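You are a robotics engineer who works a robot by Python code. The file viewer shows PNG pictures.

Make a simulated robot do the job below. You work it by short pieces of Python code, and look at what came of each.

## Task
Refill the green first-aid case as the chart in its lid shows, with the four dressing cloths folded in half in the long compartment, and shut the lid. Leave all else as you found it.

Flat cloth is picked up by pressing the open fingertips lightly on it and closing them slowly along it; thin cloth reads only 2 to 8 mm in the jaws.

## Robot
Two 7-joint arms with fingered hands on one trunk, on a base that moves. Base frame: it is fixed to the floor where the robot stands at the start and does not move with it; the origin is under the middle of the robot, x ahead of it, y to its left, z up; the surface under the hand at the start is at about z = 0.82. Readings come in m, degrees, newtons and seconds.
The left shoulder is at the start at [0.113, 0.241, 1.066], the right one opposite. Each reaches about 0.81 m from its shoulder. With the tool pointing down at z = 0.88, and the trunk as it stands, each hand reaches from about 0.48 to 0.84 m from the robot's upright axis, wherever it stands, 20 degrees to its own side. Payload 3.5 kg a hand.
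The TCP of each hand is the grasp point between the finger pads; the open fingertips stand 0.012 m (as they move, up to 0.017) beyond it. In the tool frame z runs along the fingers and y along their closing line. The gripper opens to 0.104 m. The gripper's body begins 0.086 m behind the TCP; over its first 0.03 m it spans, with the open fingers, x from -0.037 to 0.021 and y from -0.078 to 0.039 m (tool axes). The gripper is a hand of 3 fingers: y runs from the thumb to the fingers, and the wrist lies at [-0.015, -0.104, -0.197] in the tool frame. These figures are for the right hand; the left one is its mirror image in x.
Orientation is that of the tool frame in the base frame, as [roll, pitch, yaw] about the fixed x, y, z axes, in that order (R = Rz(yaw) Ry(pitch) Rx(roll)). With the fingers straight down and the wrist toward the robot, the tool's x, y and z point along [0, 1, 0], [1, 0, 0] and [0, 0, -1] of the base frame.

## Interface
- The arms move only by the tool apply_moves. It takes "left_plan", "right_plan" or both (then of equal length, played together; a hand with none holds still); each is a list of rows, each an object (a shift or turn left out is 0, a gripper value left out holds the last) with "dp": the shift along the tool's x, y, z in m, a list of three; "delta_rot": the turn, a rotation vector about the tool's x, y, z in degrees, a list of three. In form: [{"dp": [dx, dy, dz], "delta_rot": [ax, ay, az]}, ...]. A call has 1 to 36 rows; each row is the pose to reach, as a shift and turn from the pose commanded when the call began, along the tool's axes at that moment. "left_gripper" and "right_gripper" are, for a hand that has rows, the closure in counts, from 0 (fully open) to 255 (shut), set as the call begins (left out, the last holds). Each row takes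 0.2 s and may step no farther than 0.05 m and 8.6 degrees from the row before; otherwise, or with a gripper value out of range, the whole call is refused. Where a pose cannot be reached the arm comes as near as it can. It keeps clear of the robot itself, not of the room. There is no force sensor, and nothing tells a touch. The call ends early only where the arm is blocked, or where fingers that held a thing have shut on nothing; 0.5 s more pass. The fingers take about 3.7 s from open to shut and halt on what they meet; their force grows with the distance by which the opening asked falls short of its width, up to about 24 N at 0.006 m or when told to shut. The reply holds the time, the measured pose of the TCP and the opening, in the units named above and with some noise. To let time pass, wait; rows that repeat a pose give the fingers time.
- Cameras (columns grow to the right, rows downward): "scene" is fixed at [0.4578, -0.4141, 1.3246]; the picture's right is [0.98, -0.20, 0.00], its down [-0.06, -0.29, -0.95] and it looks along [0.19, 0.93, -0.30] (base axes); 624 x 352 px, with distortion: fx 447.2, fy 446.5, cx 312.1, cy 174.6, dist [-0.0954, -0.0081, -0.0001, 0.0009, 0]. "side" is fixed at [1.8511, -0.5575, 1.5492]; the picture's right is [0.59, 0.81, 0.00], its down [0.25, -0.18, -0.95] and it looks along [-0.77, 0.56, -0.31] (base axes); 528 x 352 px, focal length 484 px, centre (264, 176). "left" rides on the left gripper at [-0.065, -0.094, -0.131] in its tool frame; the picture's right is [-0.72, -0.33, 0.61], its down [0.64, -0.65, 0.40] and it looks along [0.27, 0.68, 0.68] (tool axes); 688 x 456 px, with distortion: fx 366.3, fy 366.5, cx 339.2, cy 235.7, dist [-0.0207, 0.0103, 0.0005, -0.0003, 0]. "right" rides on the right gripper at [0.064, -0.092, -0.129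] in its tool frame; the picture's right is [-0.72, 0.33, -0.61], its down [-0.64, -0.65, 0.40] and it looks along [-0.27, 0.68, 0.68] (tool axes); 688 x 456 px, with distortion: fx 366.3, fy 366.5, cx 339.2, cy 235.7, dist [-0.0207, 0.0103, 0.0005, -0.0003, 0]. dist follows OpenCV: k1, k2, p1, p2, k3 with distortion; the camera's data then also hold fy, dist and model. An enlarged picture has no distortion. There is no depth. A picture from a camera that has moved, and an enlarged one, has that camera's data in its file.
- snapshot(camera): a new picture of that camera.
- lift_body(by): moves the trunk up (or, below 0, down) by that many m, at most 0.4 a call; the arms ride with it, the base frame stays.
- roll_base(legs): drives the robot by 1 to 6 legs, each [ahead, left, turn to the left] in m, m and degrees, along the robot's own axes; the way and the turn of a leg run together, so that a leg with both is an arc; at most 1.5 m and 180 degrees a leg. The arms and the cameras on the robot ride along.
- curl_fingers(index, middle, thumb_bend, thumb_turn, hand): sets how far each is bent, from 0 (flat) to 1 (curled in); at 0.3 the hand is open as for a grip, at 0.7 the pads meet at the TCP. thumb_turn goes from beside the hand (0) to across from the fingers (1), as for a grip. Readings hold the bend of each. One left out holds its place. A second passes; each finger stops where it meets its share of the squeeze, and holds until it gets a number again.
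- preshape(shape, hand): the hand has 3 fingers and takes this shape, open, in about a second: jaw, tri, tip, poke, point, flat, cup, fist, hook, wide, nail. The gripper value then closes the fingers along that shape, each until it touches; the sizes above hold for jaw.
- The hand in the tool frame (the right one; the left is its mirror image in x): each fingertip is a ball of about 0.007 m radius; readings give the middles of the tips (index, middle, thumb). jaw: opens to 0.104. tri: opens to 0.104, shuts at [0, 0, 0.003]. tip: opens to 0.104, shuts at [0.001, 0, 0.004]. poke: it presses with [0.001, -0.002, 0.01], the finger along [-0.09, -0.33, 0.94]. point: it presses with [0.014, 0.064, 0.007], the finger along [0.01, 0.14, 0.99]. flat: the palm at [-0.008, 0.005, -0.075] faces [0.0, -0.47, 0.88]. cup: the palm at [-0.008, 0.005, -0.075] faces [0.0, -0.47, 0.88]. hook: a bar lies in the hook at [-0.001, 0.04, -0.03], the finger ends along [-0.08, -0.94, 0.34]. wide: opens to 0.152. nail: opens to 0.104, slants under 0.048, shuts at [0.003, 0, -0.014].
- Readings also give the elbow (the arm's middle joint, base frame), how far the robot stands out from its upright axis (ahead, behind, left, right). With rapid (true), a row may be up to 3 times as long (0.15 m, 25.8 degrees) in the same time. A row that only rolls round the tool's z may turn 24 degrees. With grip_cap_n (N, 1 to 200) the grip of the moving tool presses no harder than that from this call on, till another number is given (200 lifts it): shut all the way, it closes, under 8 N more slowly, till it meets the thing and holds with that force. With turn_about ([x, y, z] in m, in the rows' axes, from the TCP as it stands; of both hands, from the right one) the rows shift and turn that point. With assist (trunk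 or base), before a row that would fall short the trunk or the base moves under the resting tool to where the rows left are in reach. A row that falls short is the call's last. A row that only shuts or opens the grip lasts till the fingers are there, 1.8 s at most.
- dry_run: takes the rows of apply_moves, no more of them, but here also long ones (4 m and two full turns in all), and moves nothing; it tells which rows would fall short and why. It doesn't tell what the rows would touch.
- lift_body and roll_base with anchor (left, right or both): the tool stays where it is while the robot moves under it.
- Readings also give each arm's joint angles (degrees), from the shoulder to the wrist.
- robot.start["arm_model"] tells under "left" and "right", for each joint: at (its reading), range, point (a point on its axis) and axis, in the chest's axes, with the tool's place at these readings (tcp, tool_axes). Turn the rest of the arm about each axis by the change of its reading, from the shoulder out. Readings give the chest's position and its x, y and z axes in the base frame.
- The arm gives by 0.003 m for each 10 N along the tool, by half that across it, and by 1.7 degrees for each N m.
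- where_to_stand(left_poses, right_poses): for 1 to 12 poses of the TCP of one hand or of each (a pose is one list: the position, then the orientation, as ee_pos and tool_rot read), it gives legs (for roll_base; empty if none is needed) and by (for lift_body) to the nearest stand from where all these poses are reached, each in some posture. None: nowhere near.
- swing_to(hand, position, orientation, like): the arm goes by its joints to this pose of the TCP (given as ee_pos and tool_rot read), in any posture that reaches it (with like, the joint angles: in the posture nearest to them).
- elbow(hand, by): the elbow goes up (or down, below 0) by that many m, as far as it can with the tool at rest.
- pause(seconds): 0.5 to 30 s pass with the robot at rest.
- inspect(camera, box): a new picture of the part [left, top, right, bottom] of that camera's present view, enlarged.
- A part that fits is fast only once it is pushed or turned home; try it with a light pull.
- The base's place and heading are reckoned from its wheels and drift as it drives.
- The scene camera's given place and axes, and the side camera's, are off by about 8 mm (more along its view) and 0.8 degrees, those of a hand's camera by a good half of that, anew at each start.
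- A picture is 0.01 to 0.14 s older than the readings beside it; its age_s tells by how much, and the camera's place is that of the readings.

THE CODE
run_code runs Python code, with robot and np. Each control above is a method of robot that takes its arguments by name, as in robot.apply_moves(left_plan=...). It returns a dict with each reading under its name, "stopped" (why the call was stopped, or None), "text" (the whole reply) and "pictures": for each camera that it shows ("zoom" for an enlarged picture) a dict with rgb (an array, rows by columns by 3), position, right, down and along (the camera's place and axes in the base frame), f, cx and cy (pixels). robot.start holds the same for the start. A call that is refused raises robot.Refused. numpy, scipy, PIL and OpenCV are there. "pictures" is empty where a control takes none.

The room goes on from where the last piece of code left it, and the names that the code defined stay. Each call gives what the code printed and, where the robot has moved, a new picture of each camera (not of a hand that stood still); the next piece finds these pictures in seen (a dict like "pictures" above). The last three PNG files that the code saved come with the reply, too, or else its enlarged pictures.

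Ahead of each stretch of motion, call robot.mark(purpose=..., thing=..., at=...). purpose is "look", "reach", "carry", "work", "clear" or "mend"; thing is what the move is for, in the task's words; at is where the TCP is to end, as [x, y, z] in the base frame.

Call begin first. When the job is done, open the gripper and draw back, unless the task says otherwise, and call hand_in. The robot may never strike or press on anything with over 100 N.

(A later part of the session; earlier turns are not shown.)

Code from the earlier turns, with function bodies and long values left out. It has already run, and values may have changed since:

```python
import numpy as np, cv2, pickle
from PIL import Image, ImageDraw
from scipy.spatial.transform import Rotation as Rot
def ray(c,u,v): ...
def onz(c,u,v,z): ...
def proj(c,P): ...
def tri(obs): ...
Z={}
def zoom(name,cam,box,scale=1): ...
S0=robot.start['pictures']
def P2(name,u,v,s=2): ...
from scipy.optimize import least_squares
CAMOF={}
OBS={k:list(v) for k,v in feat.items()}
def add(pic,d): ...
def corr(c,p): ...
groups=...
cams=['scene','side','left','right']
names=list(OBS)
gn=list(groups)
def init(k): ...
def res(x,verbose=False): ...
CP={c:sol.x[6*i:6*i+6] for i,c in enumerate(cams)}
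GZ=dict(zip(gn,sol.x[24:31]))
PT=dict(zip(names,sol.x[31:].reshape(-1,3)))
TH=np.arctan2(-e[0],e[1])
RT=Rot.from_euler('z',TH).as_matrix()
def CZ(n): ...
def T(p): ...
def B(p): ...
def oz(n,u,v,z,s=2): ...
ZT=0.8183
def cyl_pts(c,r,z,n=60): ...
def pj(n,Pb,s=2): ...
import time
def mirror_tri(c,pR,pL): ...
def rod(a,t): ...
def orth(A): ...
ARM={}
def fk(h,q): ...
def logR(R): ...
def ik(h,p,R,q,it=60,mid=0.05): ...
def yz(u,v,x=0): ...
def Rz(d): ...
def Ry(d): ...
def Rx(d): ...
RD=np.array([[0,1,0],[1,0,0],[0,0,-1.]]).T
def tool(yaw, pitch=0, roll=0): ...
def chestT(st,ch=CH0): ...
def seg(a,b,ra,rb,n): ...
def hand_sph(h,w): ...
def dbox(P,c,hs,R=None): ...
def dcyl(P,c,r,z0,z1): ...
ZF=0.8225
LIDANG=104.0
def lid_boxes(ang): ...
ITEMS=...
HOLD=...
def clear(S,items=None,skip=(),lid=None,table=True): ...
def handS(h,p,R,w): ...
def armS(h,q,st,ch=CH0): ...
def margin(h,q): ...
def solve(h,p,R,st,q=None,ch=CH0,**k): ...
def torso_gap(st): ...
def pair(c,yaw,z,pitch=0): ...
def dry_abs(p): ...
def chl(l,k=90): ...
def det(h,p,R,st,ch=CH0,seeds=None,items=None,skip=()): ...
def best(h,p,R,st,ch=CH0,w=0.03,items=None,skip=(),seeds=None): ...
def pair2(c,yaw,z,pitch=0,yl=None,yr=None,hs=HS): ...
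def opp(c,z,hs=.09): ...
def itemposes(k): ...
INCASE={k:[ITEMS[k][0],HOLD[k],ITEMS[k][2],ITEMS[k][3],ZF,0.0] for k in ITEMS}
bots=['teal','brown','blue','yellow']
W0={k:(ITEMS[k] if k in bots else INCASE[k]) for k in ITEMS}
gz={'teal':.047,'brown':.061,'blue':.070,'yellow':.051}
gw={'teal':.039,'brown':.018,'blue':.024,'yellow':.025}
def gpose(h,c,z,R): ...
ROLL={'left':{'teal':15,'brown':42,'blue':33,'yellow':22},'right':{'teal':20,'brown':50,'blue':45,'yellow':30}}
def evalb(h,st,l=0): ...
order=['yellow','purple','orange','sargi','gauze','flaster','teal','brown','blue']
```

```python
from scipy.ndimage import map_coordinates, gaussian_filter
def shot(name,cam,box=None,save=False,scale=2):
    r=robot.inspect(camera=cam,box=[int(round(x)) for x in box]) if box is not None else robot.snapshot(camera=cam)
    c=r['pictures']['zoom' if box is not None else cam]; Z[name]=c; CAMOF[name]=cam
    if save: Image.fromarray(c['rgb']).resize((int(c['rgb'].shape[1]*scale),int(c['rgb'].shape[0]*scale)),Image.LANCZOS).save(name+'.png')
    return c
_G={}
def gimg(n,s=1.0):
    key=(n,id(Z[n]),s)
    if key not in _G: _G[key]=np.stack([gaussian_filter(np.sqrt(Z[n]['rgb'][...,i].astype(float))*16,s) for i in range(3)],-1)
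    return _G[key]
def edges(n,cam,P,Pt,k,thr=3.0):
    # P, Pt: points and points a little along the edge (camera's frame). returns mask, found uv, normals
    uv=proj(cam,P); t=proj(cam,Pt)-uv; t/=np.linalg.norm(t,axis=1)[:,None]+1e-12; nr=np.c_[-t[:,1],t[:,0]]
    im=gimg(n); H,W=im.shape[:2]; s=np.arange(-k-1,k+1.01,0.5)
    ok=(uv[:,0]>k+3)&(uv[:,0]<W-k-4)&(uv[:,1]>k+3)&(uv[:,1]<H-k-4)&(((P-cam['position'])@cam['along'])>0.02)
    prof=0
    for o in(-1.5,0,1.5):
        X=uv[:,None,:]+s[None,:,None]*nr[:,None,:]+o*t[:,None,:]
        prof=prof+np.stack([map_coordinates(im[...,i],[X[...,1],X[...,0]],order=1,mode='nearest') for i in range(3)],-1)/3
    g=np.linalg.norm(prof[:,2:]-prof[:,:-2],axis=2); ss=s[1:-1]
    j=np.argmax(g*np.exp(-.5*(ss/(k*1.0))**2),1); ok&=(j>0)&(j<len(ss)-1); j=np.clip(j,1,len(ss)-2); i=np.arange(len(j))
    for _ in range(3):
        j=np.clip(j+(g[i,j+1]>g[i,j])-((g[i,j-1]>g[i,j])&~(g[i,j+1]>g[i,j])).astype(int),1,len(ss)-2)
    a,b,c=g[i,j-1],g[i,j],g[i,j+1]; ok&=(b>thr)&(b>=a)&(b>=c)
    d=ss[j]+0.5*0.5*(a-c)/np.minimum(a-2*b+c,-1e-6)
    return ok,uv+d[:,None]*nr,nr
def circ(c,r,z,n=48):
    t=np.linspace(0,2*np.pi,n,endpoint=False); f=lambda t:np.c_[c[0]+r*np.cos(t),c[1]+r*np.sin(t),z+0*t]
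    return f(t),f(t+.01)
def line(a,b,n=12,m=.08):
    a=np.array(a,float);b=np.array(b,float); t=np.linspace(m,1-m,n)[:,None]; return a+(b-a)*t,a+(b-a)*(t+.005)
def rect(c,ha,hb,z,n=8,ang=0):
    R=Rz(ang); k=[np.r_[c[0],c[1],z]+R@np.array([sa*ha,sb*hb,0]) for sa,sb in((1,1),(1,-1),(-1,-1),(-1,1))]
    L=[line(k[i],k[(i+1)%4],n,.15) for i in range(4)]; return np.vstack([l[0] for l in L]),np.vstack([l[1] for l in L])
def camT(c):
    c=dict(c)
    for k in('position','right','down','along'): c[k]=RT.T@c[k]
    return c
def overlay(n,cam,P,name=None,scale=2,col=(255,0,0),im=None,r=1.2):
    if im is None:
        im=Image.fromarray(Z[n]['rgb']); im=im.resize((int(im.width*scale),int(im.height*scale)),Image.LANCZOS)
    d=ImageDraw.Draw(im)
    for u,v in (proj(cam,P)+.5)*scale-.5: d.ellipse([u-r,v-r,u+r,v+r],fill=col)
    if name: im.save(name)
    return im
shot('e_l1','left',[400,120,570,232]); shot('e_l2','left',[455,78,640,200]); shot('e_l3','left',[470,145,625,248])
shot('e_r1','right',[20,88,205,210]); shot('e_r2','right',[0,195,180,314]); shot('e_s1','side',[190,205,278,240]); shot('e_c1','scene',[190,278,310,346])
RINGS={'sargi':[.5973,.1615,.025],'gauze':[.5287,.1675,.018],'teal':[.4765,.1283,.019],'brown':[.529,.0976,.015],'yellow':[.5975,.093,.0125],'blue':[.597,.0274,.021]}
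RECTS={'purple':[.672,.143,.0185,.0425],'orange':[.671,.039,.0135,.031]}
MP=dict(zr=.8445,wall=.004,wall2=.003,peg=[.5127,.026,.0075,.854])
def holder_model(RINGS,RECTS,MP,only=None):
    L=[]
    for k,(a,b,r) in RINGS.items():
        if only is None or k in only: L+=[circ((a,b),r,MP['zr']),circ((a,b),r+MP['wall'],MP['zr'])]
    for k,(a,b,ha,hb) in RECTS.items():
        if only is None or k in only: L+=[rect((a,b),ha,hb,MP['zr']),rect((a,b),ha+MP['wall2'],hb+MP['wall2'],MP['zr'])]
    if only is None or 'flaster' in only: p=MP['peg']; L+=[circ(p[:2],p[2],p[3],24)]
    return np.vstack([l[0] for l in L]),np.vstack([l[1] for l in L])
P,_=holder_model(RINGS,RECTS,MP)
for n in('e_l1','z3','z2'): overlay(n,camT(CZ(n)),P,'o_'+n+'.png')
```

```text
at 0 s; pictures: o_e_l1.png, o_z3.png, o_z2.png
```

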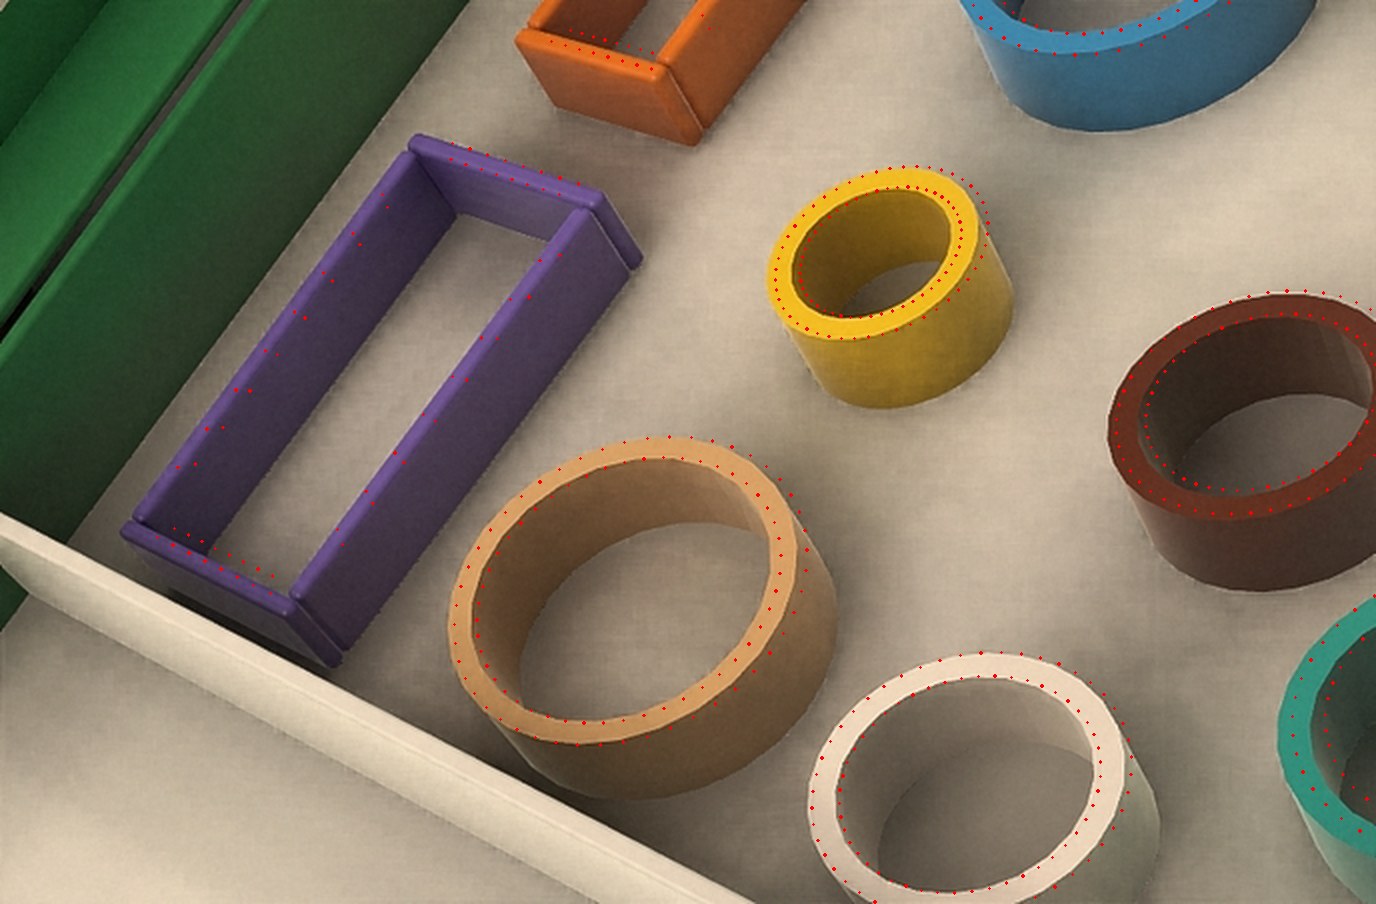

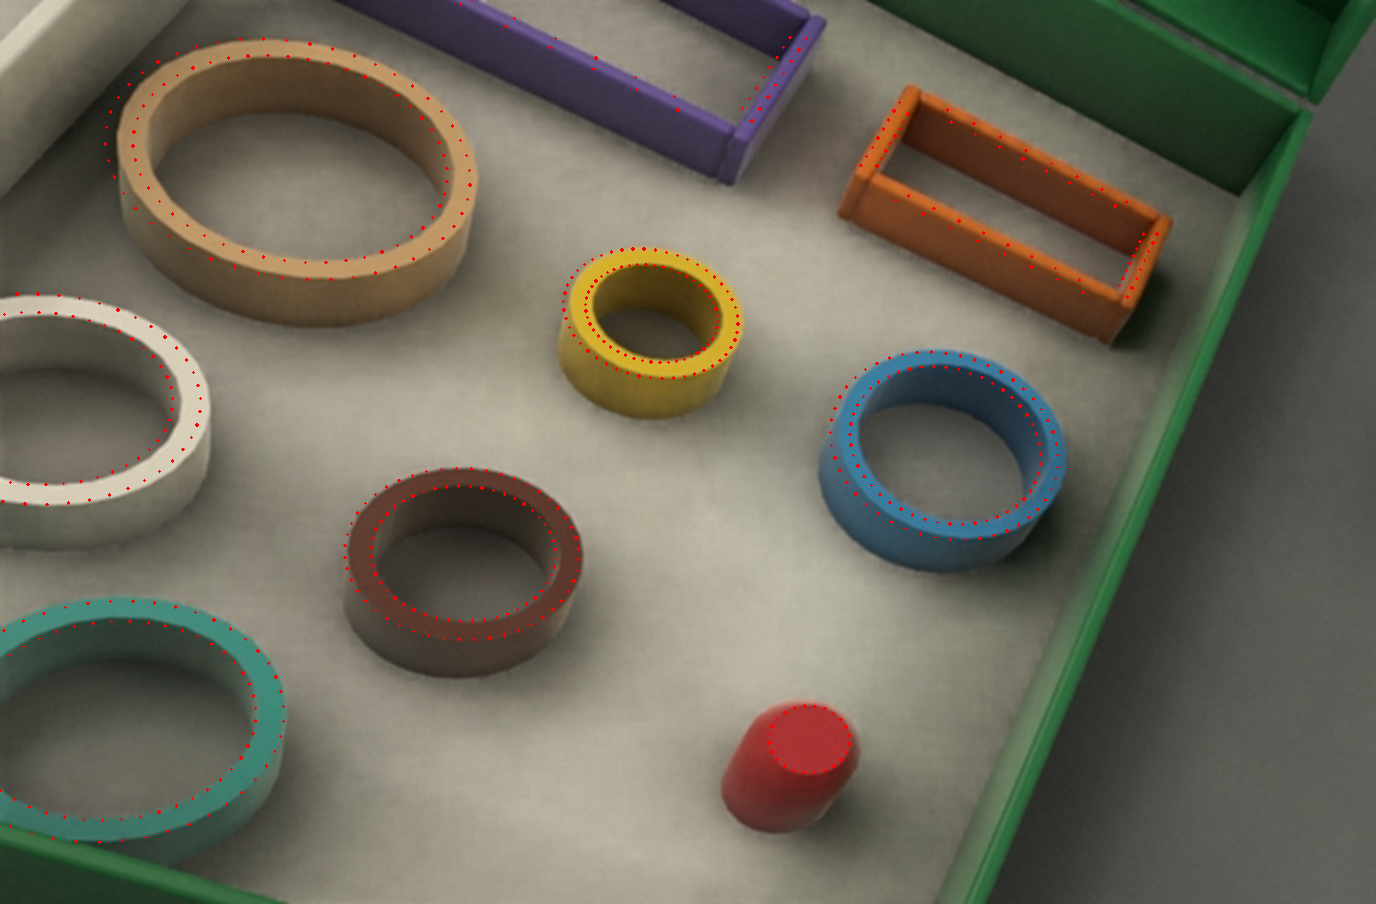

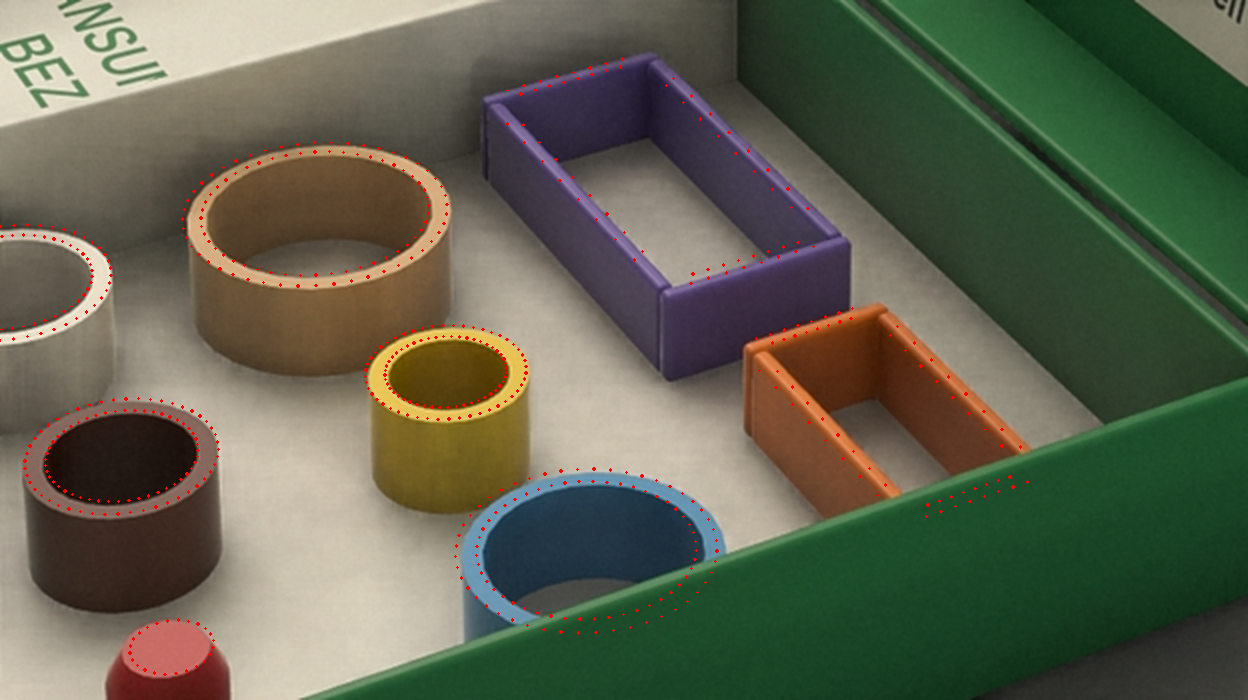

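```python
def occl(cam,P,boxes,cyls=()):
    o=cam['position']; vis=np.ones(len(P),bool); D=o-P; L=np.linalg.norm(D,axis=1); D=D/L[:,None]
    for c,hs,R in boxes:
        p=(P+D*0.003-c)@R; d=D@R; d=np.where(np.abs(d)<1e-9,1e-9,d)
        t1=(-hs-p)/d; t2=(hs-p)/d; tn=np.minimum(t1,t2).max(1); tf=np.maximum(t1,t2).min(1)
        vis&=~((tn<tf)&(tf>0)&(tn<L))
    for c,r,z0,z1 in cyls:
        for t in np.arange(.004,.2,.003): vis&=dcyl(P+D*t,c,r,z0,z1)>0
    return vis
def case_boxes(m=.001):
    zc=(ZT+.867)/2; hz=(.867-ZT)/2
    return [(np.array(c),np.array(hs)+m,np.eye(3)) for c,hs in(([.446,.175,zc],[.002,.191,hz]),([.727,.175,zc],[.002,.191,hz]),([.5865,-.014,zc],[.1425,.002,hz]),([.5865,.364,zc],[.1425,.002,hz]),([.5865,.204,zc-.003],[.1425,.002,hz-.003]))]+[(c,hs+m,R) for c,hs,R in lid_boxes(LIDANG)]
def packM():
    return np.r_[np.ravel(list(RINGS.values())),np.ravel(list(RECTS.values())),MP['zr'],MP['wall'],MP['wall2'],MP['peg']]
def unpackM(x):
    return dict(zip(RINGS,x[:18].reshape(6,3).tolist())),dict(zip(RECTS,x[18:26].reshape(2,4).tolist())),dict(zr=x[26],wall=x[27],wall2=x[28],peg=x[29:33].tolist())
EP=['e_l1','e_l2','e_l3','e_r1','e_r2','z3','z2','z1','e_c1','e_s1']
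pnames=[k for k in names if k not in('peg','yellow','brown','tan','white','teal','blue','pur_BL','pur_FR','or_BL')]
gn2=[g for g in gn if g!='ring']
x=np.r_[np.concatenate([CP[c] for c in cams]),packM(),[GZ[g] for g in gn2],np.concatenate([PT[k] for k in pnames])]
for kk in(7,4,3):
    M=unpackM(x[24:57]); P,Pt=holder_model(*M); E={}
    for n in EP:
        i=cams.index(CAMOF[n]); c=camT(corr(Z[n],x[6*i:6*i+6])); ok,uv,nr=edges(n,c,P,Pt,kk); ok&=occl(c,P,case_boxes()); E[n]=(ok,uv[ok],nr[ok])
    def res2(x):
        cp={c:x[6*i:6*i+6] for i,c in enumerate(cams)}; P,_=holder_model(*unpackM(x[24:57])); gz_=dict(zip(gn2,x[57:63])); pts=dict(zip(pnames,x[63:].reshape(-1,3))); r=[]
        CC={n:corr(Z[n],cp[CAMOF[n]]) for n in set(EP)|{o[0] for k in pnames for o in OBS[k]}}
        for n in EP:
            ok,uv,nr=E[n]; r.append(((proj(camT(CC[n]),P[ok])-uv)*nr).sum(1)/1.2)
        by={}
        for k in pnames:
            for pic,u,v in OBS[k]: by.setdefault(pic,[]).append((*pts[k],(u+.5)/2-.5,(v+.5)/2-.5))
        for pic,a in by.items():
            a=np.array(a); r.append(((proj(CC[pic],a[:,:3])-a[:,3:])*S0[CAMOF[pic]]['f']/Z[pic]['f']/.3).ravel())
        for c in cams:
            s=1 if c in('scene','side') else .55
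            r+=[cp[c][:3]/(np.array([.005,.005,.008])*s),cp[c][3:]/np.radians(.5*s)]
        r.append([(pts[k][2]-gz_[g])/.0006 for g in gn2 for k in groups[g]]+[(gz_['cloth']-gz_['table']-.001)/.0005,(gz_['table']-.82)/.005])
        return np.concatenate(r)
    s=least_squares(res2,x,loss='cauchy',x_scale=.01,max_nfev=12); x=s.x
    print(kk,s.cost,np.median(np.abs(s.fun)),{n:int(E[n][0].sum()) for n in EP})
CP={c:x[6*i:6*i+6] for i,c in enumerate(cams)}; RINGS,RECTS,MP=unpackM(x[24:57]); GZ=dict(zip(gn2,x[57:63])); PT.update(zip(pnames,x[63:].reshape(-1,3)))
for c in cams: print(c,CP[c][:3],np.degrees(CP[c][3:]))
for k,v in {**RINGS,**RECTS,**MP,**GZ}.items(): print(k,np.round(v,4))
for k in('cFL','cFR','cBL','cBR','divb','sargi','gauze','flaster','gNL','gFL','gFR','gNR','oNL','oNR','oFL','oFR','wFL','wBL','wFR','wBR'): print(k,T(PT[k]))
P,_=holder_model(RINGS,RECTS,MP)
for n in('e_l1','z3'): overlay(n,camT(CZ(n)),P,'o_'+n+'.png')
```

```text
7 1558.6330144510287 0.23966526349130818 {'e_l1': 446, 'e_l2': 463, 'e_l3': 361, 'e_r1': 302, 'e_r2': 319, 'z3': 588, 'z2': 493, 'z1': 604, 'e_c1': 519, 'e_s1': 523}
4 471.5395091320684 0.1604471311115413 {'e_l1': 481, 'e_l2': 474, 'e_l3': 398, 'e_r1': 301, 'e_r2': 323, 'z3': 611, 'z2': 519, 'z1': 585, 'e_c1': 555, 'e_s1': 513}
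3 225.99212433242687 0.15078323533611288 {'e_l1': 476, 'e_l2': 475, 'e_l3': 399, 'e_r1': 303, 'e_r2': 326, 'z3': 612, 'z2': 520, 'z1': 579, 'e_c1': 558, 'e_s1': 496}
scene [ 0.0068  0.0159 -0.0036] [-0.3662 -0.3484 -0.035 ]
side [-0.0054  0.0049  0.0159] [-0.102   0.3463 -0.2086]
left [-0.0017  0.0003 -0.0004] [-0.1359 -0.0362  0.0055]
right [ 0.0009 -0.001  -0.0063] [ 0.1427  0.1235 -0.0466]
sargi [0.5983 0.1614 0.0247]
gauze [0.529  0.1673 0.0178]
teal [0.4765 0.1297 0.0193]
brown [0.529  0.098  0.0152]
yellow [0.5983 0.0931 0.0123]
blue [0.5984 0.0267 0.0212]
purple [0.6716 0.1436 0.0176 0.0434]
orange [0.6733 0.0389 0.0133 0.0321]
zr 0.8437
wall 0.0041
wall2 0.0033
peg [0.5123 0.0268 0.0079 0.8536]
table 0.8183
cloth 0.8192
rim 0.867
gtop 0.8839
otop 0.8873
lid 1.144
cFL [0.4438 0.3642 0.8671]
cFR [ 0.4441 -0.0166  0.8669]
cBL [0.7283 0.3652 0.8669]
cBR [ 0.7282 -0.0145  0.8673]
divb [0.7246 0.2029 0.8616]
sargi [ 0.5292 -0.2183  0.8921]
gauze [ 0.6544 -0.119   0.8769]
flaster [ 0.8696 -0.2525  0.8459]
gNL [ 0.8477 -0.1003  0.8835]
gFL [ 0.8761 -0.1198  0.8841]
gFR [ 0.828  -0.1882  0.8849]
gNR [ 0.7998 -0.1677  0.8838]
oNL [ 0.7375 -0.1927  0.8873]
oNR [ 0.7187 -0.207   0.8873]
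oFL [ 0.7751 -0.2403  0.8874]
oFR [ 0.7547 -0.2534  0.8873]
wFL [0.4144 0.6573 0.8192]
wBL [0.6642 0.6537 0.8192]
wFR [0.4148 0.4101 0.8194]
wBR [0.6644 0.4073 0.8192]
at 0 s; pictures: o_e_l1.png, o_z3.png
```

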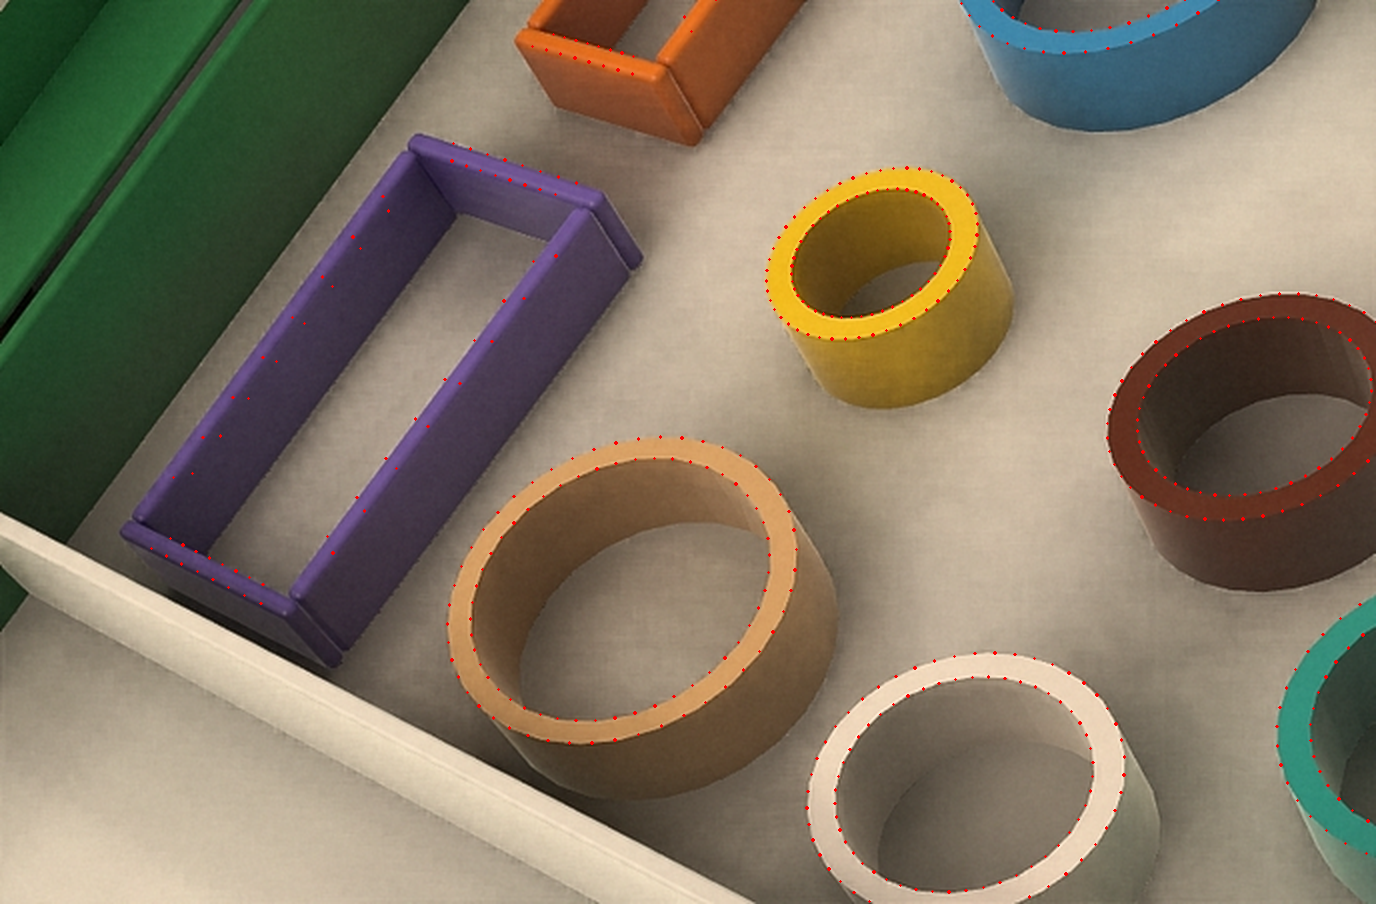

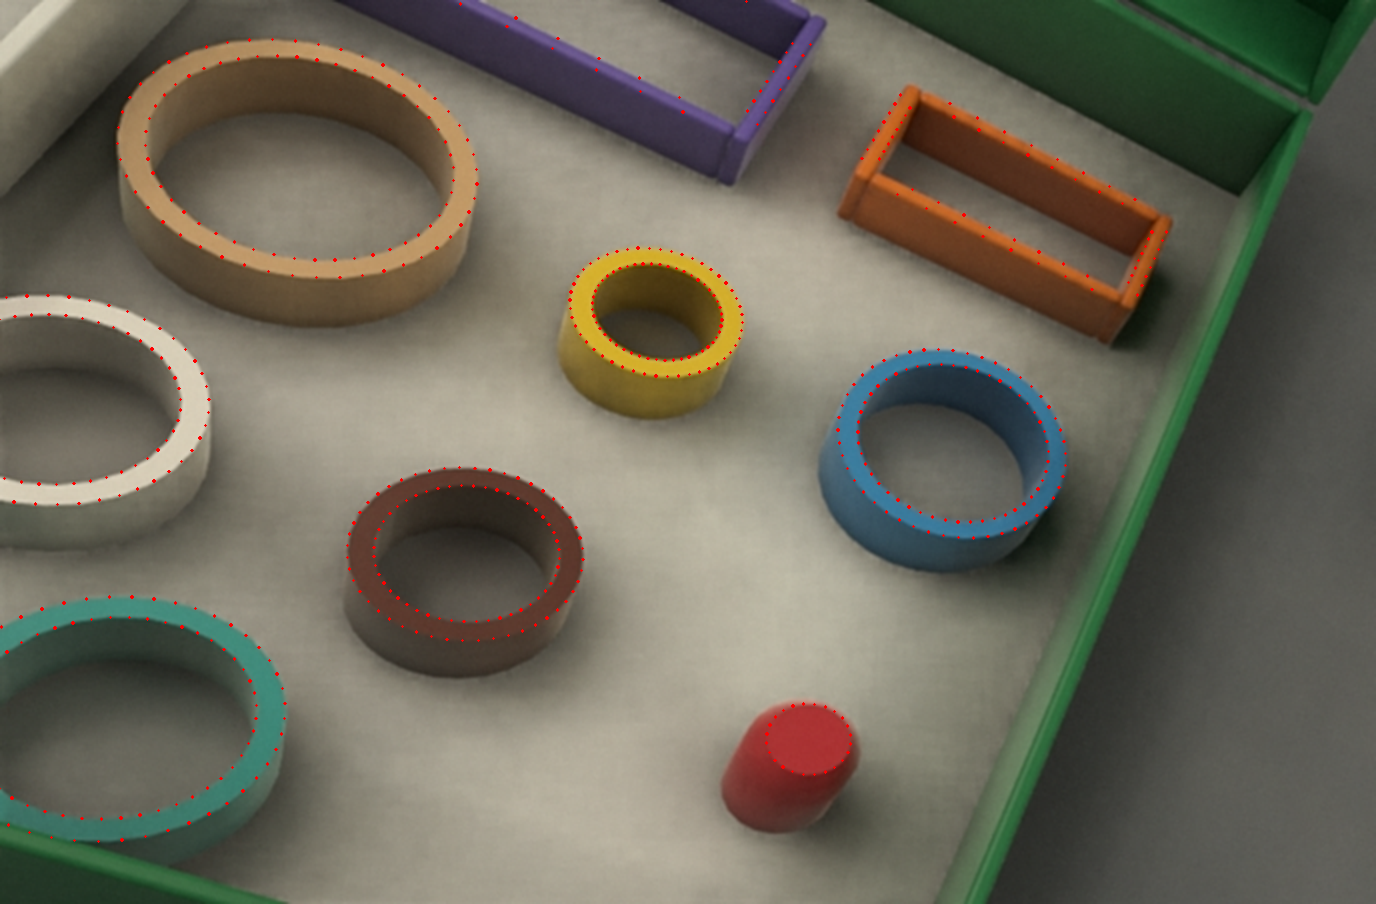

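```python
from scipy.interpolate import CubicSpline, PchipInterpolator
for k in RINGS: HOLD[k]=tuple(RINGS[k][:2])
HOLD['flaster']=tuple(MP['peg'][:2]); HOLD['purple']=(.6727,.1436); HOLD['orange']=(.6733,.0389)
ODO=dict(R=RT.T.copy(),t=np.zeros(3))      # odometry frame -> table frame
def o2t(p): return ODO['R']@np.array(p,float)+ODO['t']
def t2o(p): return ODO['R'].T@(np.array(p,float)-ODO['t'])
LAST=dict(robot.start); LOG=[]
def upd(r):
    LAST.update({k:v for k,v in r.items() if k not in('pictures',)}); LOG.append({k:v for k,v in r.items() if k!='pictures'})
    if r.get('stopped'): print('STOPPED:',r['stopped'])
    return r
def eul(e): return Rot.from_euler('xyz',e,degrees=True).as_matrix()
def pose(h): return o2t(LAST[h+'_ee_pos']),ODO['R']@eul(LAST[h+'_tool_rot'])
def stand():
    x,y,hd=LAST['robot x, y, heading']; p=o2t([x,y,0]); return (p[0],p[1],hd+np.degrees(np.arctan2(ODO['R'][1,0],ODO['R'][0,0])))
def chest():
    x,y,hd=LAST['robot x, y, heading']; R=Rz(hd); return R.T@(np.array(LAST['chest position'])-[x,y,0]),R.T@orth(np.array(LAST['chest axes']).T)
def joints(h): return np.radians(LAST[h+'_joint angles'])
def ypr(R):
    M=R@RD.T; y,r,p=Rot.from_matrix(M).as_euler('ZXY',degrees=True); return np.round([y,-p,r],2)
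def show(hs=('left','right')):
    print('t',LAST['time'],'stand',np.round(stand(),4),'chest',chest()[0])
    for h in hs:
        p,R=pose(h); print(' ',h,p,ypr(R),'w',LAST[h+'_grip_width'],'q',LAST[h+'_joint angles'],'tips',LAST[h+'_fingertips'])
def path(start,wps,v=0.04,w=7.5,n=None,ease=True,tail=0):
    ps=[start[0]]+[np.array(x[0],float) for x in wps]; Rs=[start[1]]+[x[1] for x in wps]
    rv=[np.zeros(3)]
    for R in Rs[1:]:
        r=logR(R@Rs[0].T); a=np.linalg.norm(r)
        if a>1e-6 and np.linalg.norm(r*(1-2*np.pi/a)-rv[-1])<np.linalg.norm(r-rv[-1]): r=r*(1-2*np.pi/a)
        rv.append(r)
    X=np.c_[np.array(ps)/v,np.degrees(rv)/w]
    L=lambda D:np.maximum(np.linalg.norm(D[:,:3],axis=1),np.linalg.norm(D[:,3:],axis=1))
    s=np.r_[0,np.cumsum(L(np.diff(X,axis=0))+1e-4)]; f=PchipInterpolator(s,X); u=np.linspace(0,s[-1],400); Y=f(u); arc=np.r_[0,np.cumsum(L(np.diff(Y,axis=0))+1e-9)]
    if n is None: n=max(2,int(np.ceil(arc[-1]+(1.6 if ease else 0))))
    sp=np.ones(n)
    if ease and n>=3: sp[0]=.55; sp[-1]=.35; sp[-2]=min(sp[-2],.75) if n>4 else sp[-2]
    t=np.cumsum(sp)/sp.sum()*arc[-1]; Y=f(np.interp(t,arc,u))
    out=[(y[:3]*v,Rot.from_rotvec(np.radians(y[3:]*w)).as_matrix()@Rs[0]) for y in Y]
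    return out+[out[-1]]*tail
def rows(ref,ps): return [{'dp':(ref[1].T@(p-ref[0])).round(5).tolist(),'delta_rot':np.degrees(logR(ref[1].T@R)).round(3).tolist()} for p,R in ps]
def check(h,ps,w=None,skip=(),st=None,ch=None,q=None,items=None,quiet=False):
    st=st or stand(); ch=ch or chest(); q=joints(h) if q is None else q; w=LAST[h+'_grip_width'] if w is None else w
    m=(99,0);c=(9,'',0);ca=(9,'',0);sd=(9,0);er=0
    for i,(p,R) in enumerate(ps):
        q,e=solve(h,p,R,st,q,ch,it=30,mid=.03); er=max(er,e); S,s=armS(h,q,st,ch)
        m=min(m,(round(margin(h,q)),i)); c=min(c,clear(handS(h,p,R,w),items,skip)+(i,)); ca=min(ca,clear(S,items,skip)+(i,)); sd=min(sd,(round(float(s),3),i))
    if not quiet: print(f'  {h}: n={len(ps)} ikerr={er:.4f} margin={m} hand={c} arm={ca} self={sd} qend={np.degrees(q).round(0)}')
    return q
CMD={}
def ref(h): return CMD.get(h) or pose(h)
def plan(L=None,R=None,refs=None,**k):
    W={h:x for h,x in(('left',L),('right',R)) if x is not None}; rf={h:(refs or {}).get(h) or pose(h) for h in W}
    if 'n' not in k: k['n']=max(len(path(rf[h],W[h],**{a:b for a,b in k.items() if a!='tail'})) for h in W)
    return {h:(rf[h],path(rf[h],W[h],**k)) for h in W}
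def dry(pl):
    t=robot.dry_run(**{h+'_plan':rows(*v) for h,v in pl.items()})['text']; print('  dry:',' | '.join(l for l in t.split('\n') if 'fingertips' not in l))
def run(pl,gl=None,gr=None,**k):
    a={h+'_plan':rows(*v) for h,v in pl.items()}
    if gl is not None: a['left_gripper']=int(round(gl))
    if gr is not None: a['right_gripper']=int(round(gr))
    r=upd(robot.apply_moves(**a,**k))
    for h,v in pl.items():
        CMD[h]=v[1][-1]; p,R=pose(h); print(f'  {h} at',p,ypr(R),'err mm',((p-CMD[h][0])*1e3).round(1),'w',LAST[h+'_grip_width'])
    return r
def cnt(w): return 255*(1-w/0.104)
def mark(purpose,thing,p): robot.mark(purpose=purpose,thing=thing,at=[round(float(x),3) for x in t2o(p)])
def leg(frm,to):
    d=Rz(-frm[2])[:2,:2]@(np.array(to[:2])-frm[:2]); th=np.radians(to[2]-frm[2])
    if abs(th)>1e-6: d=Rz(-np.degrees(th)/2)[:2,:2]@d*(th/2)/np.sin(th/2)
    return [round(float(d[0]),4),round(float(d[1]),4),round(float(np.degrees(th)),2)]
def roll(*sts,**k):
    f=stand(); legs=[]
    for s in sts: legs.append(leg(f,s)); f=s
    r=upd(robot.roll_base(legs=legs,**k)); CMD.clear(); print(legs,'->',np.round(stand(),4)); return r
def toeul(R): return Rot.from_matrix(ODO['R'].T@R).as_euler('xyz',degrees=True).round(2).tolist()
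show()
SW=(.105,.50,-20); print(leg(stand(),SW))
tg=opp((.5395,.532),.93,.094)
for h,p,R in tg: print(h,det(h,p,R,SW)); print(h,det(h,p-[0,0,.1],R,SW))
qe=best('right',tg[1][1]+[0,0,.05],tg[1][2],SW)[1]; cp_,cR_=chestT(SW)
for t in np.linspace(0,1,9):
    q=ARM['right']['q0']*(1-t)+qe*t; p,R,Pj,_=fk('right',q); p=cR_@p+cp_; R=cR_@R
    print(round(t,2),p.round(3),(R[:,2]).round(2),clear(handS('right',p,R,.104)),round(armS('right',q,SW)[1],3))
```

```text
t 0.0 stand [  0.0008   0.0011 -16.9687] chest [ 0.0932 -0.0011  1.0713]
  left [0.4189 0.3201 1.1312] [-16.87  -0.     0.  ] w 0.1035 q [78.2, 122.7, -15.8, 119.2, 122.0, -87.3, 16.4] tips [[-0.0062, 0.0582, 0.003], [0.0111, 0.0595, 0.0038], [0.0003, -0.0596, 0.0018]]
  right [ 0.4074 -0.0449  1.1609] [-16.87  -0.2    0.  ] w 0.1035 q [152.9, -0.1, -79.0, 87.5, -79.3, 101.3, -90.2] tips [[0.0049, 0.0572, 0.0032], [-0.0106, 0.0589, 0.0043], [0.0006, -0.0594, 0.0015]]
[-0.0593, 0.5062, -3.03]
left [103  65 -76 114 108 -67 -22] m=30 self=0.105 env=(0.1916, 'table') d=0.36
left [ 94  66 -84 115 100 -54 -27] m=29 self=0.106 env=(0.1632, 'table') d=0.36
right [104   0 -78 108  94 -65  -2] m=23 self=0.015 env=(0.144, 'case') d=0.39
right [ 93   2 -88 109  82 -58  -4] m=25 self=0.019 env=(0.0845, 'case') d=0.39
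0.0 [0.509 0.433 1.161] [-0.  0. -1.] (0.2263, 'lid') 0.01
0.12 [0.444 0.529 1.129] [-0.37  0.43 -0.82] (0.2616, 'case') 0.009
0.25 [0.383 0.605 1.166] [-0.57  0.75 -0.33] (0.2844, 'table') 0.009
0.38 [0.378 0.649 1.239] [-0.41  0.88  0.23] (0.3378, 'table') 0.008
0.5 [0.436 0.66  1.288] [0.09 0.85 0.52] (0.3039, 'lid') 0.009
0.62 [0.519 0.648 1.266] [0.62 0.71 0.34] (0.2749, 'lid') 0.009
0.75 [0.568 0.622 1.175] [ 0.84  0.51 -0.21] (0.258, 'case') 0.01
0.88 [0.541 0.583 1.059] [ 0.58  0.28 -0.77] (0.2185, 'table') 0.011
1.0 [0.445 0.532 0.98 ] [ 0.  0. -1.] (0.1452, 'case') 0.012
at 0 s; pictures: none, as the robot has not moved
```

```python
mark('reach','white dressing cloth',[.4455,.5333,.83])
roll(SW)
pR=np.array([.4455,.5333,.98]); RR=tool(90)
qe=best('right',pR,RR,stand(),chest())[1]; print(np.degrees(qe).round(0))
try:
    upd(robot.swing_to(hand='right',position=t2o(pR).round(4).tolist(),orientation=toeul(RR),like=np.degrees(qe).round(1).tolist())); CMD.clear()
except robot.Refused as e: print('refused',e)
show()
```

```text
[[-0.0593, 0.5062, -3.03]] -> [  0.1092   0.504  -19.7687]
[121.   3. -83. 106. 112. -56.  -6.]
t 7.9 stand [  0.1092   0.5045 -19.7687] chest [0.0904 0.001  1.071 ]
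  left [0.5412 0.8048 1.1312] [-19.77   0.     0.  ] w 0.1035 q [78.3, 122.6, -15.7, 119.2, 122.0, -87.5, 16.5] tips [[-0.0062, 0.0582, 0.003], [0.0111, 0.0595, 0.0038], [0.0003, -0.0596, 0.0018]]
  right [0.4455 0.5335 0.9801] [89.93 -0.2   0.  ] w 0.1037 q [119.7, 2.8, -81.3, 106.1, 109.9, -58.1, -5.4] tips [[0.0049, 0.0572, 0.0032], [-0.0106, 0.0589, 0.0043], [0.0006, -0.0594, 0.0015]]
at 8 s; pictures: scene, right, left, side
```

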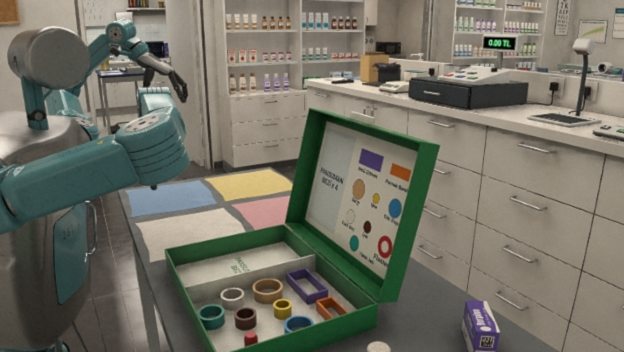

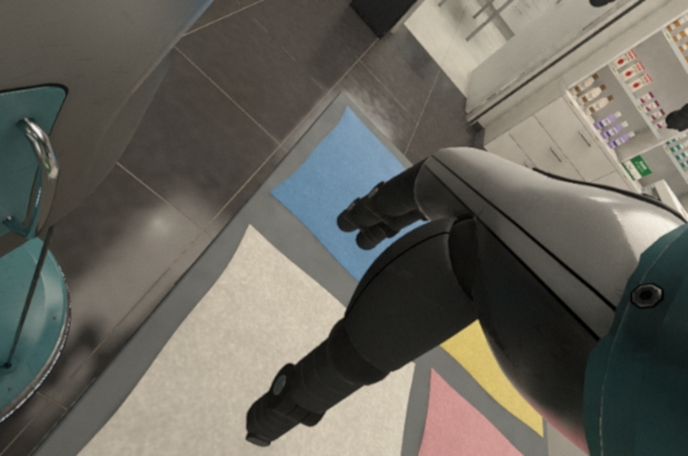

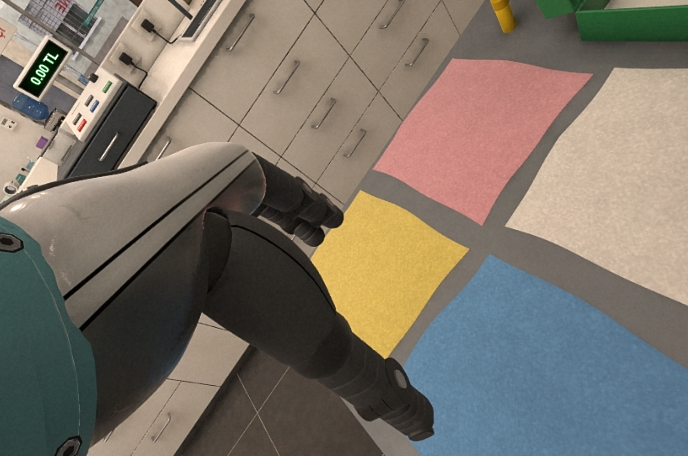

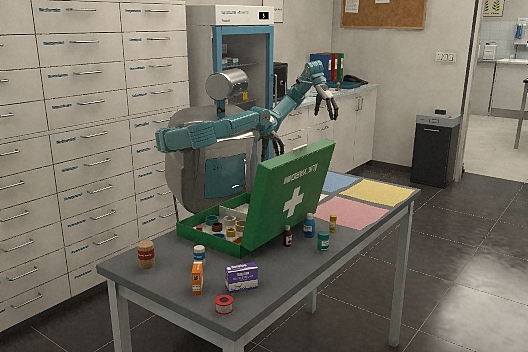

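```python
STAND=1; STOF={n:0 for n in Z}; DRIFT={0:np.zeros(3)}; STC={0:np.zeros(2)}
def newstand():
    global STAND
    STAND=max(DRIFT)+1; x,y,_=LAST['robot x, y, heading']; STC[STAND]=T([x,y,0])[:2]; s=stand()
    DRIFT[STAND]=np.array([s[0]-STC[STAND][0],s[1]-STC[STAND][1],np.arctan2(ODO['R'][1,0],ODO['R'][0,0])+TH])
def odo_of(s,d=None):
    d=DRIFT[s] if d is None else d; R=rod([0,0,1],d[2]); c=np.r_[STC[s],0]; return R@RT.T,c-R@c+np.r_[d[:2],0]
def setodo(): ODO['R'],ODO['t']=odo_of(STAND)
def cam(n,cp=None,d=None):
    k=CAMOF[n]; c=corr(Z[n],CP[k] if cp is None else cp)
    R,t=(RT.T,np.zeros(3)) if k in('scene','side') else odo_of(STOF[n],d)
    c['position']=R@c['position']+t
    for a in('right','down','along'): c[a]=R@c[a]
    return c
_shot0=shot; NS=[0]
def shot(name,k,box=None,save=False,scale=2):
    if name is None: NS[0]+=1; name=f'p{NS[0]}'
    _shot0(name,k,box,save,scale); STOF[name]=STAND; return name
FULL={'left':(688,456),'right':(688,456),'scene':(624,352),'side':(528,352)}
def zoomat(k,P,pad=0.0,name=None,save=False,minw=None,scale=2):
    f=shot('full_'+k,k); uv=proj(cam(f),np.atleast_2d(P)); W,H=FULL[k]; c=(uv.min(0)+uv.max(0))/2; e=uv.max(0)-uv.min(0)+2*pad
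    w=min(W,max(e[0],e[1]*W/H,minw or W/5.5)); h=w*H/W; x=np.clip(c[0]-w/2,0,W-w); y=np.clip(c[1]-h/2,0,H-h)
    return shot(name,k,[x,y,x+w,y+h],save,scale)
def corner(k,uv,win=9):
    W,H=FULL[k]; w=W/4; h=H/4; x=np.clip(uv[0]-w/2,0,W-w); y=np.clip(uv[1]-h/2,0,H-h); n=shot(None,k,[x,y,x+w,y+h])
    f=shot('full_'+k,k); o,d=ray(cam(f),*uv); g=proj(cam(n),o+d)[0]
    im=Z[n]['rgb'].astype(np.float32); x0,y0=int(g[0]),int(g[1]); pa=im[max(0,y0-20):y0+20,max(0,x0-20):x0+20].reshape(-1,3); v=np.linalg.svd(pa-pa.mean(0),full_matrices=False)[2][0]
    gr=cv2.GaussianBlur((im@v).astype(np.float32),(0,0),1.0); c=np.array([[g]],np.float32)
    cv2.cornerSubPix(gr,c,(win+5,win+5),(-1,-1),(3,40,.01)); return n,c[0,0].astype(float),np.linalg.norm(c[0,0]-g)
PW={k:T(v) for k,v in PT.items()}
newstand()
OB2=[]
def addc(k,d):
    for nm,uv in d.items():
        n,c,mv=corner(k,uv); OB2.append((n,nm,c)); print(k,nm,round(mv,1),(onz(cam(n),*c,PW[nm][2])-PW[nm])*1e3)
addc('right',dict(wFL=(250,224),bFR=(272,192),bFL=(347,106),wBL=(415,362),pFL=(432,368),yBR=(543,436)))
PW['pFR']=np.array([.683,.419,.8192])
addc('left',dict(pBR=(451,58),pFR=(593,73),wBR=(613,68),pBL=(373,169),pFL=(483,224),wBL=(505,227),yBR=(361,191),yFR=(469,248),bBR=(491,254)))
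```

```text
right wFL 2.9 [-9.214   8.0634  0.    ]
right bFR 10.7 [-8.7806 10.0228  0.    ]
right bFL 4.2 [-8.5322 10.6851  0.    ]
right wBL 13.5 [-16.3474   7.8669   0.    ]
right pFL 4.7 [-10.6866   8.2027   0.    ]
right yBR 6.2 [-11.1927   6.8084   0.    ]
left pBR 5.0 [1.0751 1.2242 0.    ]
left pFR 4.1 [0.0456 2.915  0.    ]
left wBR 5.5 [0.0103 3.2569 0.    ]
left pBL 3.6 [1.556  2.1696 0.    ]
left pFL 8.2 [0.4001 3.6727 0.    ]
left wBL 3.9 [0.5558 3.7321 0.    ]
left yBR 5.9 [0.6253 2.1569 0.    ]
left yFR 4.2 [0.3905 3.0957 0.    ]
left bBR 6.9 [1.0868 3.4    0.    ]
at 8 s; pictures: 095_zoom.png, 097_zoom.png, 099_zoom.png
```

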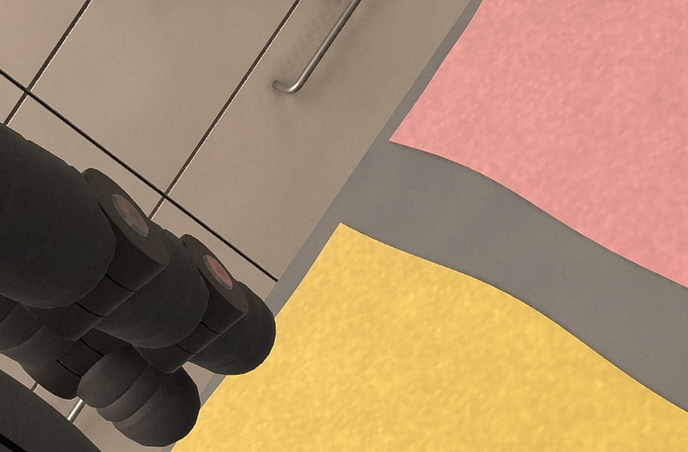

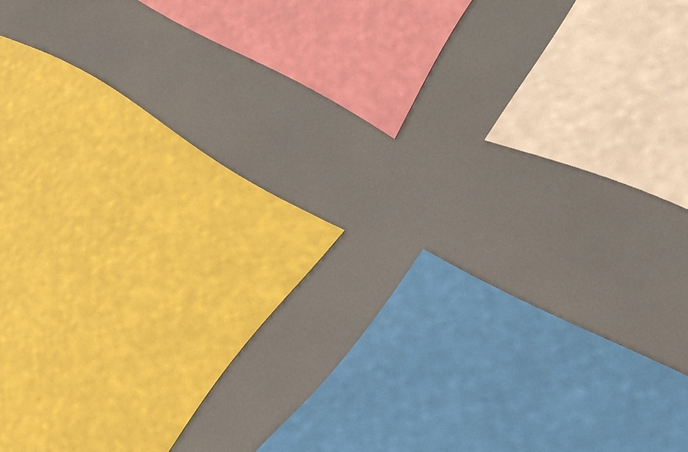

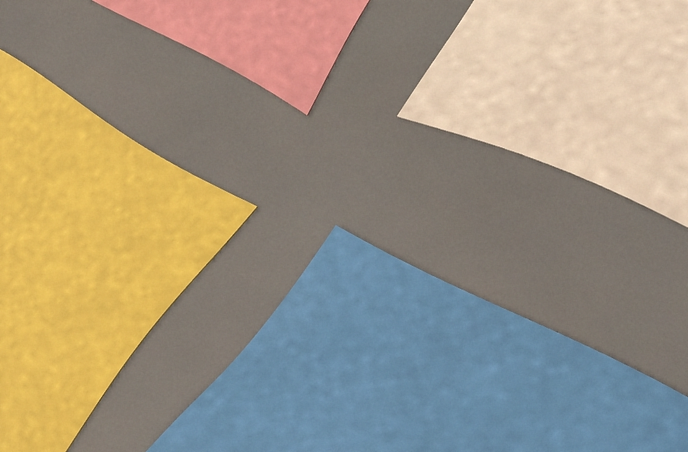

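```python
POBS=[(o[0],k,np.array([(o[1]+.5)/2-.5,(o[2]+.5)/2-.5]),.3) for k in pnames for o in OBS[k]]+[(n,k,c,.2) for n,k,c in OB2 if not(k=='wBL' and CAMOF[n]=='right')]
groups['cloth']=list(set(groups['cloth']+['pFR'])); groups.pop('ring',None)
EOBS={n:E[n] for n in EP}; PW={k:v for k,v in PW.items() if k in pnames+['pFR']}
POSE={}   # small per-pose arm errors
def posekey(n): return (CAMOF[n],STOF[n])+tuple(np.round(Z[n]['position']/0.004).astype(int))
def BA(nfev=15,verbose=True):
    global RINGS,RECTS,MP
    pn=list(PW); gs=list(groups); sts=[s for s in DRIFT if s>0]; pics=sorted(set(EOBS)|{o[0] for o in POBS})
    keys=[]; kof={}
    for n in pics:
        if CAMOF[n] in('left','right'):
            for i,(c,s,p) in enumerate(keys):
                if c==CAMOF[n] and s==STOF[n] and np.linalg.norm(p-Z[n]['position'])<.002: kof[n]=i; break
            else: kof[n]=len(keys); keys.append((CAMOF[n],STOF[n],Z[n]['position']))
    x0=np.r_[np.concatenate([CP[c] for c in cams]),packM(),[GZ[g] for g in gs],np.concatenate([DRIFT[s] for s in sts]),np.zeros(6*len(keys)),np.concatenate([PW[k] for k in pn])]
    i1=57+len(gs); i2=i1+3*len(sts); i3=i2+6*len(keys)
    by={}
    for n,k,uv,sg in POBS: by.setdefault(n,[]).append((pn.index(k),*uv,sg))
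    by={n:np.array(a) for n,a in by.items()}; gi=np.array([(pn.index(k),j) for j,g in enumerate(gs) for k in groups[g]])
    cache={}
    def f(x,pr=False):
        cp={c:x[6*i:6*i+6] for i,c in enumerate(cams)}; mk=x[24:57].tobytes()
        if cache.get('mk')!=mk: cache['mk']=mk; cache['P']=holder_model(*unpackM(x[24:57]))[0]
        P=cache['P']; g=x[57:i1]; dr={0:np.zeros(3),**dict(zip(sts,x[i1:i2].reshape(-1,3)))}; pe=x[i2:i3].reshape(-1,6); pts=x[i3:].reshape(-1,3); r=[]
        for n in pics:
            a=cp[CAMOF[n]]+(pe[kof[n]] if n in kof else 0); d=dr[STOF[n]]; key=a.tobytes()+d.tobytes()
            if cache.get(n,(0,))[0]!=key: cache[n]=(key,cam(n,a,d))
            c=cache[n][1]
            if n in EOBS: ok,uv,nr=EOBS[n]; r.append(((proj(c,P[ok])-uv)*nr).sum(1)/1.5)
            if n in by:
                a=by[n]; e=(proj(c,pts[a[:,0].astype(int)])-a[:,1:3])*S0[CAMOF[n]]['f']/Z[n]['f']; r.append((e/a[:,3:]).ravel())
                if pr:
                    for row,ee in zip(a,e):
                        if np.abs(ee).max()>.7: print('  res',n,CAMOF[n],pn[int(row[0])],ee)
        for c in cams:
            s=1 if c in('scene','side') else .55
            r+=[cp[c][:3]/(np.array([.006,.006,.010])*s),cp[c][3:]/np.radians(.55*s)]
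        r+=[(pe/np.r_[[.0005]*3,[np.radians(.05)]*3]).ravel(),x[i1:i2]/np.tile([.03,.03,.03],len(sts)),(pts[gi[:,0],2]-g[gi[:,1]])/.0006,[(g[gs.index('cloth')]-g[gs.index('table')]-.001)/.0005,(g[gs.index('table')]-.82)/.005]]
        return np.concatenate(r)
    s=least_squares(f,x0,loss='soft_l1',x_scale=.01,max_nfev=nfev); x=s.x; f(x,verbose)
    for i,c in enumerate(cams): CP[c]=x[6*i:6*i+6]
    RINGS,RECTS,MP=unpackM(x[24:57]); GZ.update(zip(gs,x[57:i1])); DRIFT.update(zip(sts,x[i1:i2].reshape(-1,3))); PW.update(zip(pn,x[i3:].reshape(-1,3))); setodo()
    sd=np.sqrt(np.diag(np.linalg.pinv(s.jac.T@s.jac)))
    print('cost',round(s.cost,1),s.nfev)
    for i,c in enumerate(cams): print(c,(CP[c][:3]*1e3).round(1),np.degrees(CP[c][3:]).round(2),'sd',(sd[6*i:6*i+3]*1e3).round(1))
    print({g:round(float(GZ[g]),4) for g in gs},'sd table',sd[57].round(4),'drift',{s_:(DRIFT[s_]*[1e3,1e3,57.3]).round(1).tolist() for s_ in sts[-3:]})
t=time.time(); BA(); print(time.time()-t)
for k in('cFL','cFR','cBL','cBR','divb','wFL','wBL','wFR','wBR','tFL','tFR'): print(k,PW[k])
show()
```

```text
res l1 left divb [-0.7813  0.2326]
  res p5 right pFL [0.8298 0.1307]
  res sc2 scene tBL [ 0.9668 -0.0325]
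cost 235.5 15
scene [ 6.8 15.9 -4. ] [-0.36 -0.35 -0.03] sd [3.2 2.8 4.1]
side [-5.5  4.9 15.9] [-0.1   0.35 -0.21] sd [ 4.6  3.3 11.8]
left [-1.3  0.7 -0.8] [-0.16 -0.01 -0.01] sd [2.7 1.9 3. ]
right [ 1.7  0.9 -6.8] [ 0.08  0.15 -0.07] sd [2.1 2.7 2.7]
{'table': 0.8183, 'cloth': 0.8192, 'rim': 0.867, 'gtop': 0.884, 'otop': 0.8873, 'lid': 1.1441} sd table 0.0036 drift {1: [2.3, -3.1, -0.0]}
5.6050660610198975
cFL [0.4432 0.3638 0.867 ]
cFR [ 0.4438 -0.016   0.8667]
cBL [0.7283 0.3652 0.8669]
cBR [ 0.7282 -0.0146  0.8673]
divb [0.7244 0.203  0.8616]
wFL [0.4135 0.6573 0.8191]
wBL [0.6644 0.6544 0.8189]
wFR [0.4147 0.4103 0.8194]
wBR [0.6643 0.4077 0.8188]
tFL [0.3998 0.9704 0.8184]
tFR [ 0.4001 -0.3079  0.8183]
t 7.9 stand [  0.1115   0.5014 -19.8091] chest [0.0904 0.001  1.071 ]
  left [0.5437 0.8013 1.1312] [-19.81   0.     0.  ] w 0.1035 q [78.3, 122.6, -15.7, 119.2, 122.0, -87.5, 16.5] tips [[-0.0062, 0.0582, 0.003], [0.0111, 0.0595, 0.0038], [0.0003, -0.0596, 0.0018]]
  right [0.4477 0.5301 0.9801] [89.89 -0.2   0.  ] w 0.1037 q [119.7, 2.8, -81.3, 106.1, 109.9, -58.1, -5.4] tips [[0.0049, 0.0572, 0.0032], [-0.0106, 0.0589, 0.0043], [0.0006, -0.0594, 0.0015]]
at 8 s; pictures: none, as the robot has not moved
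```

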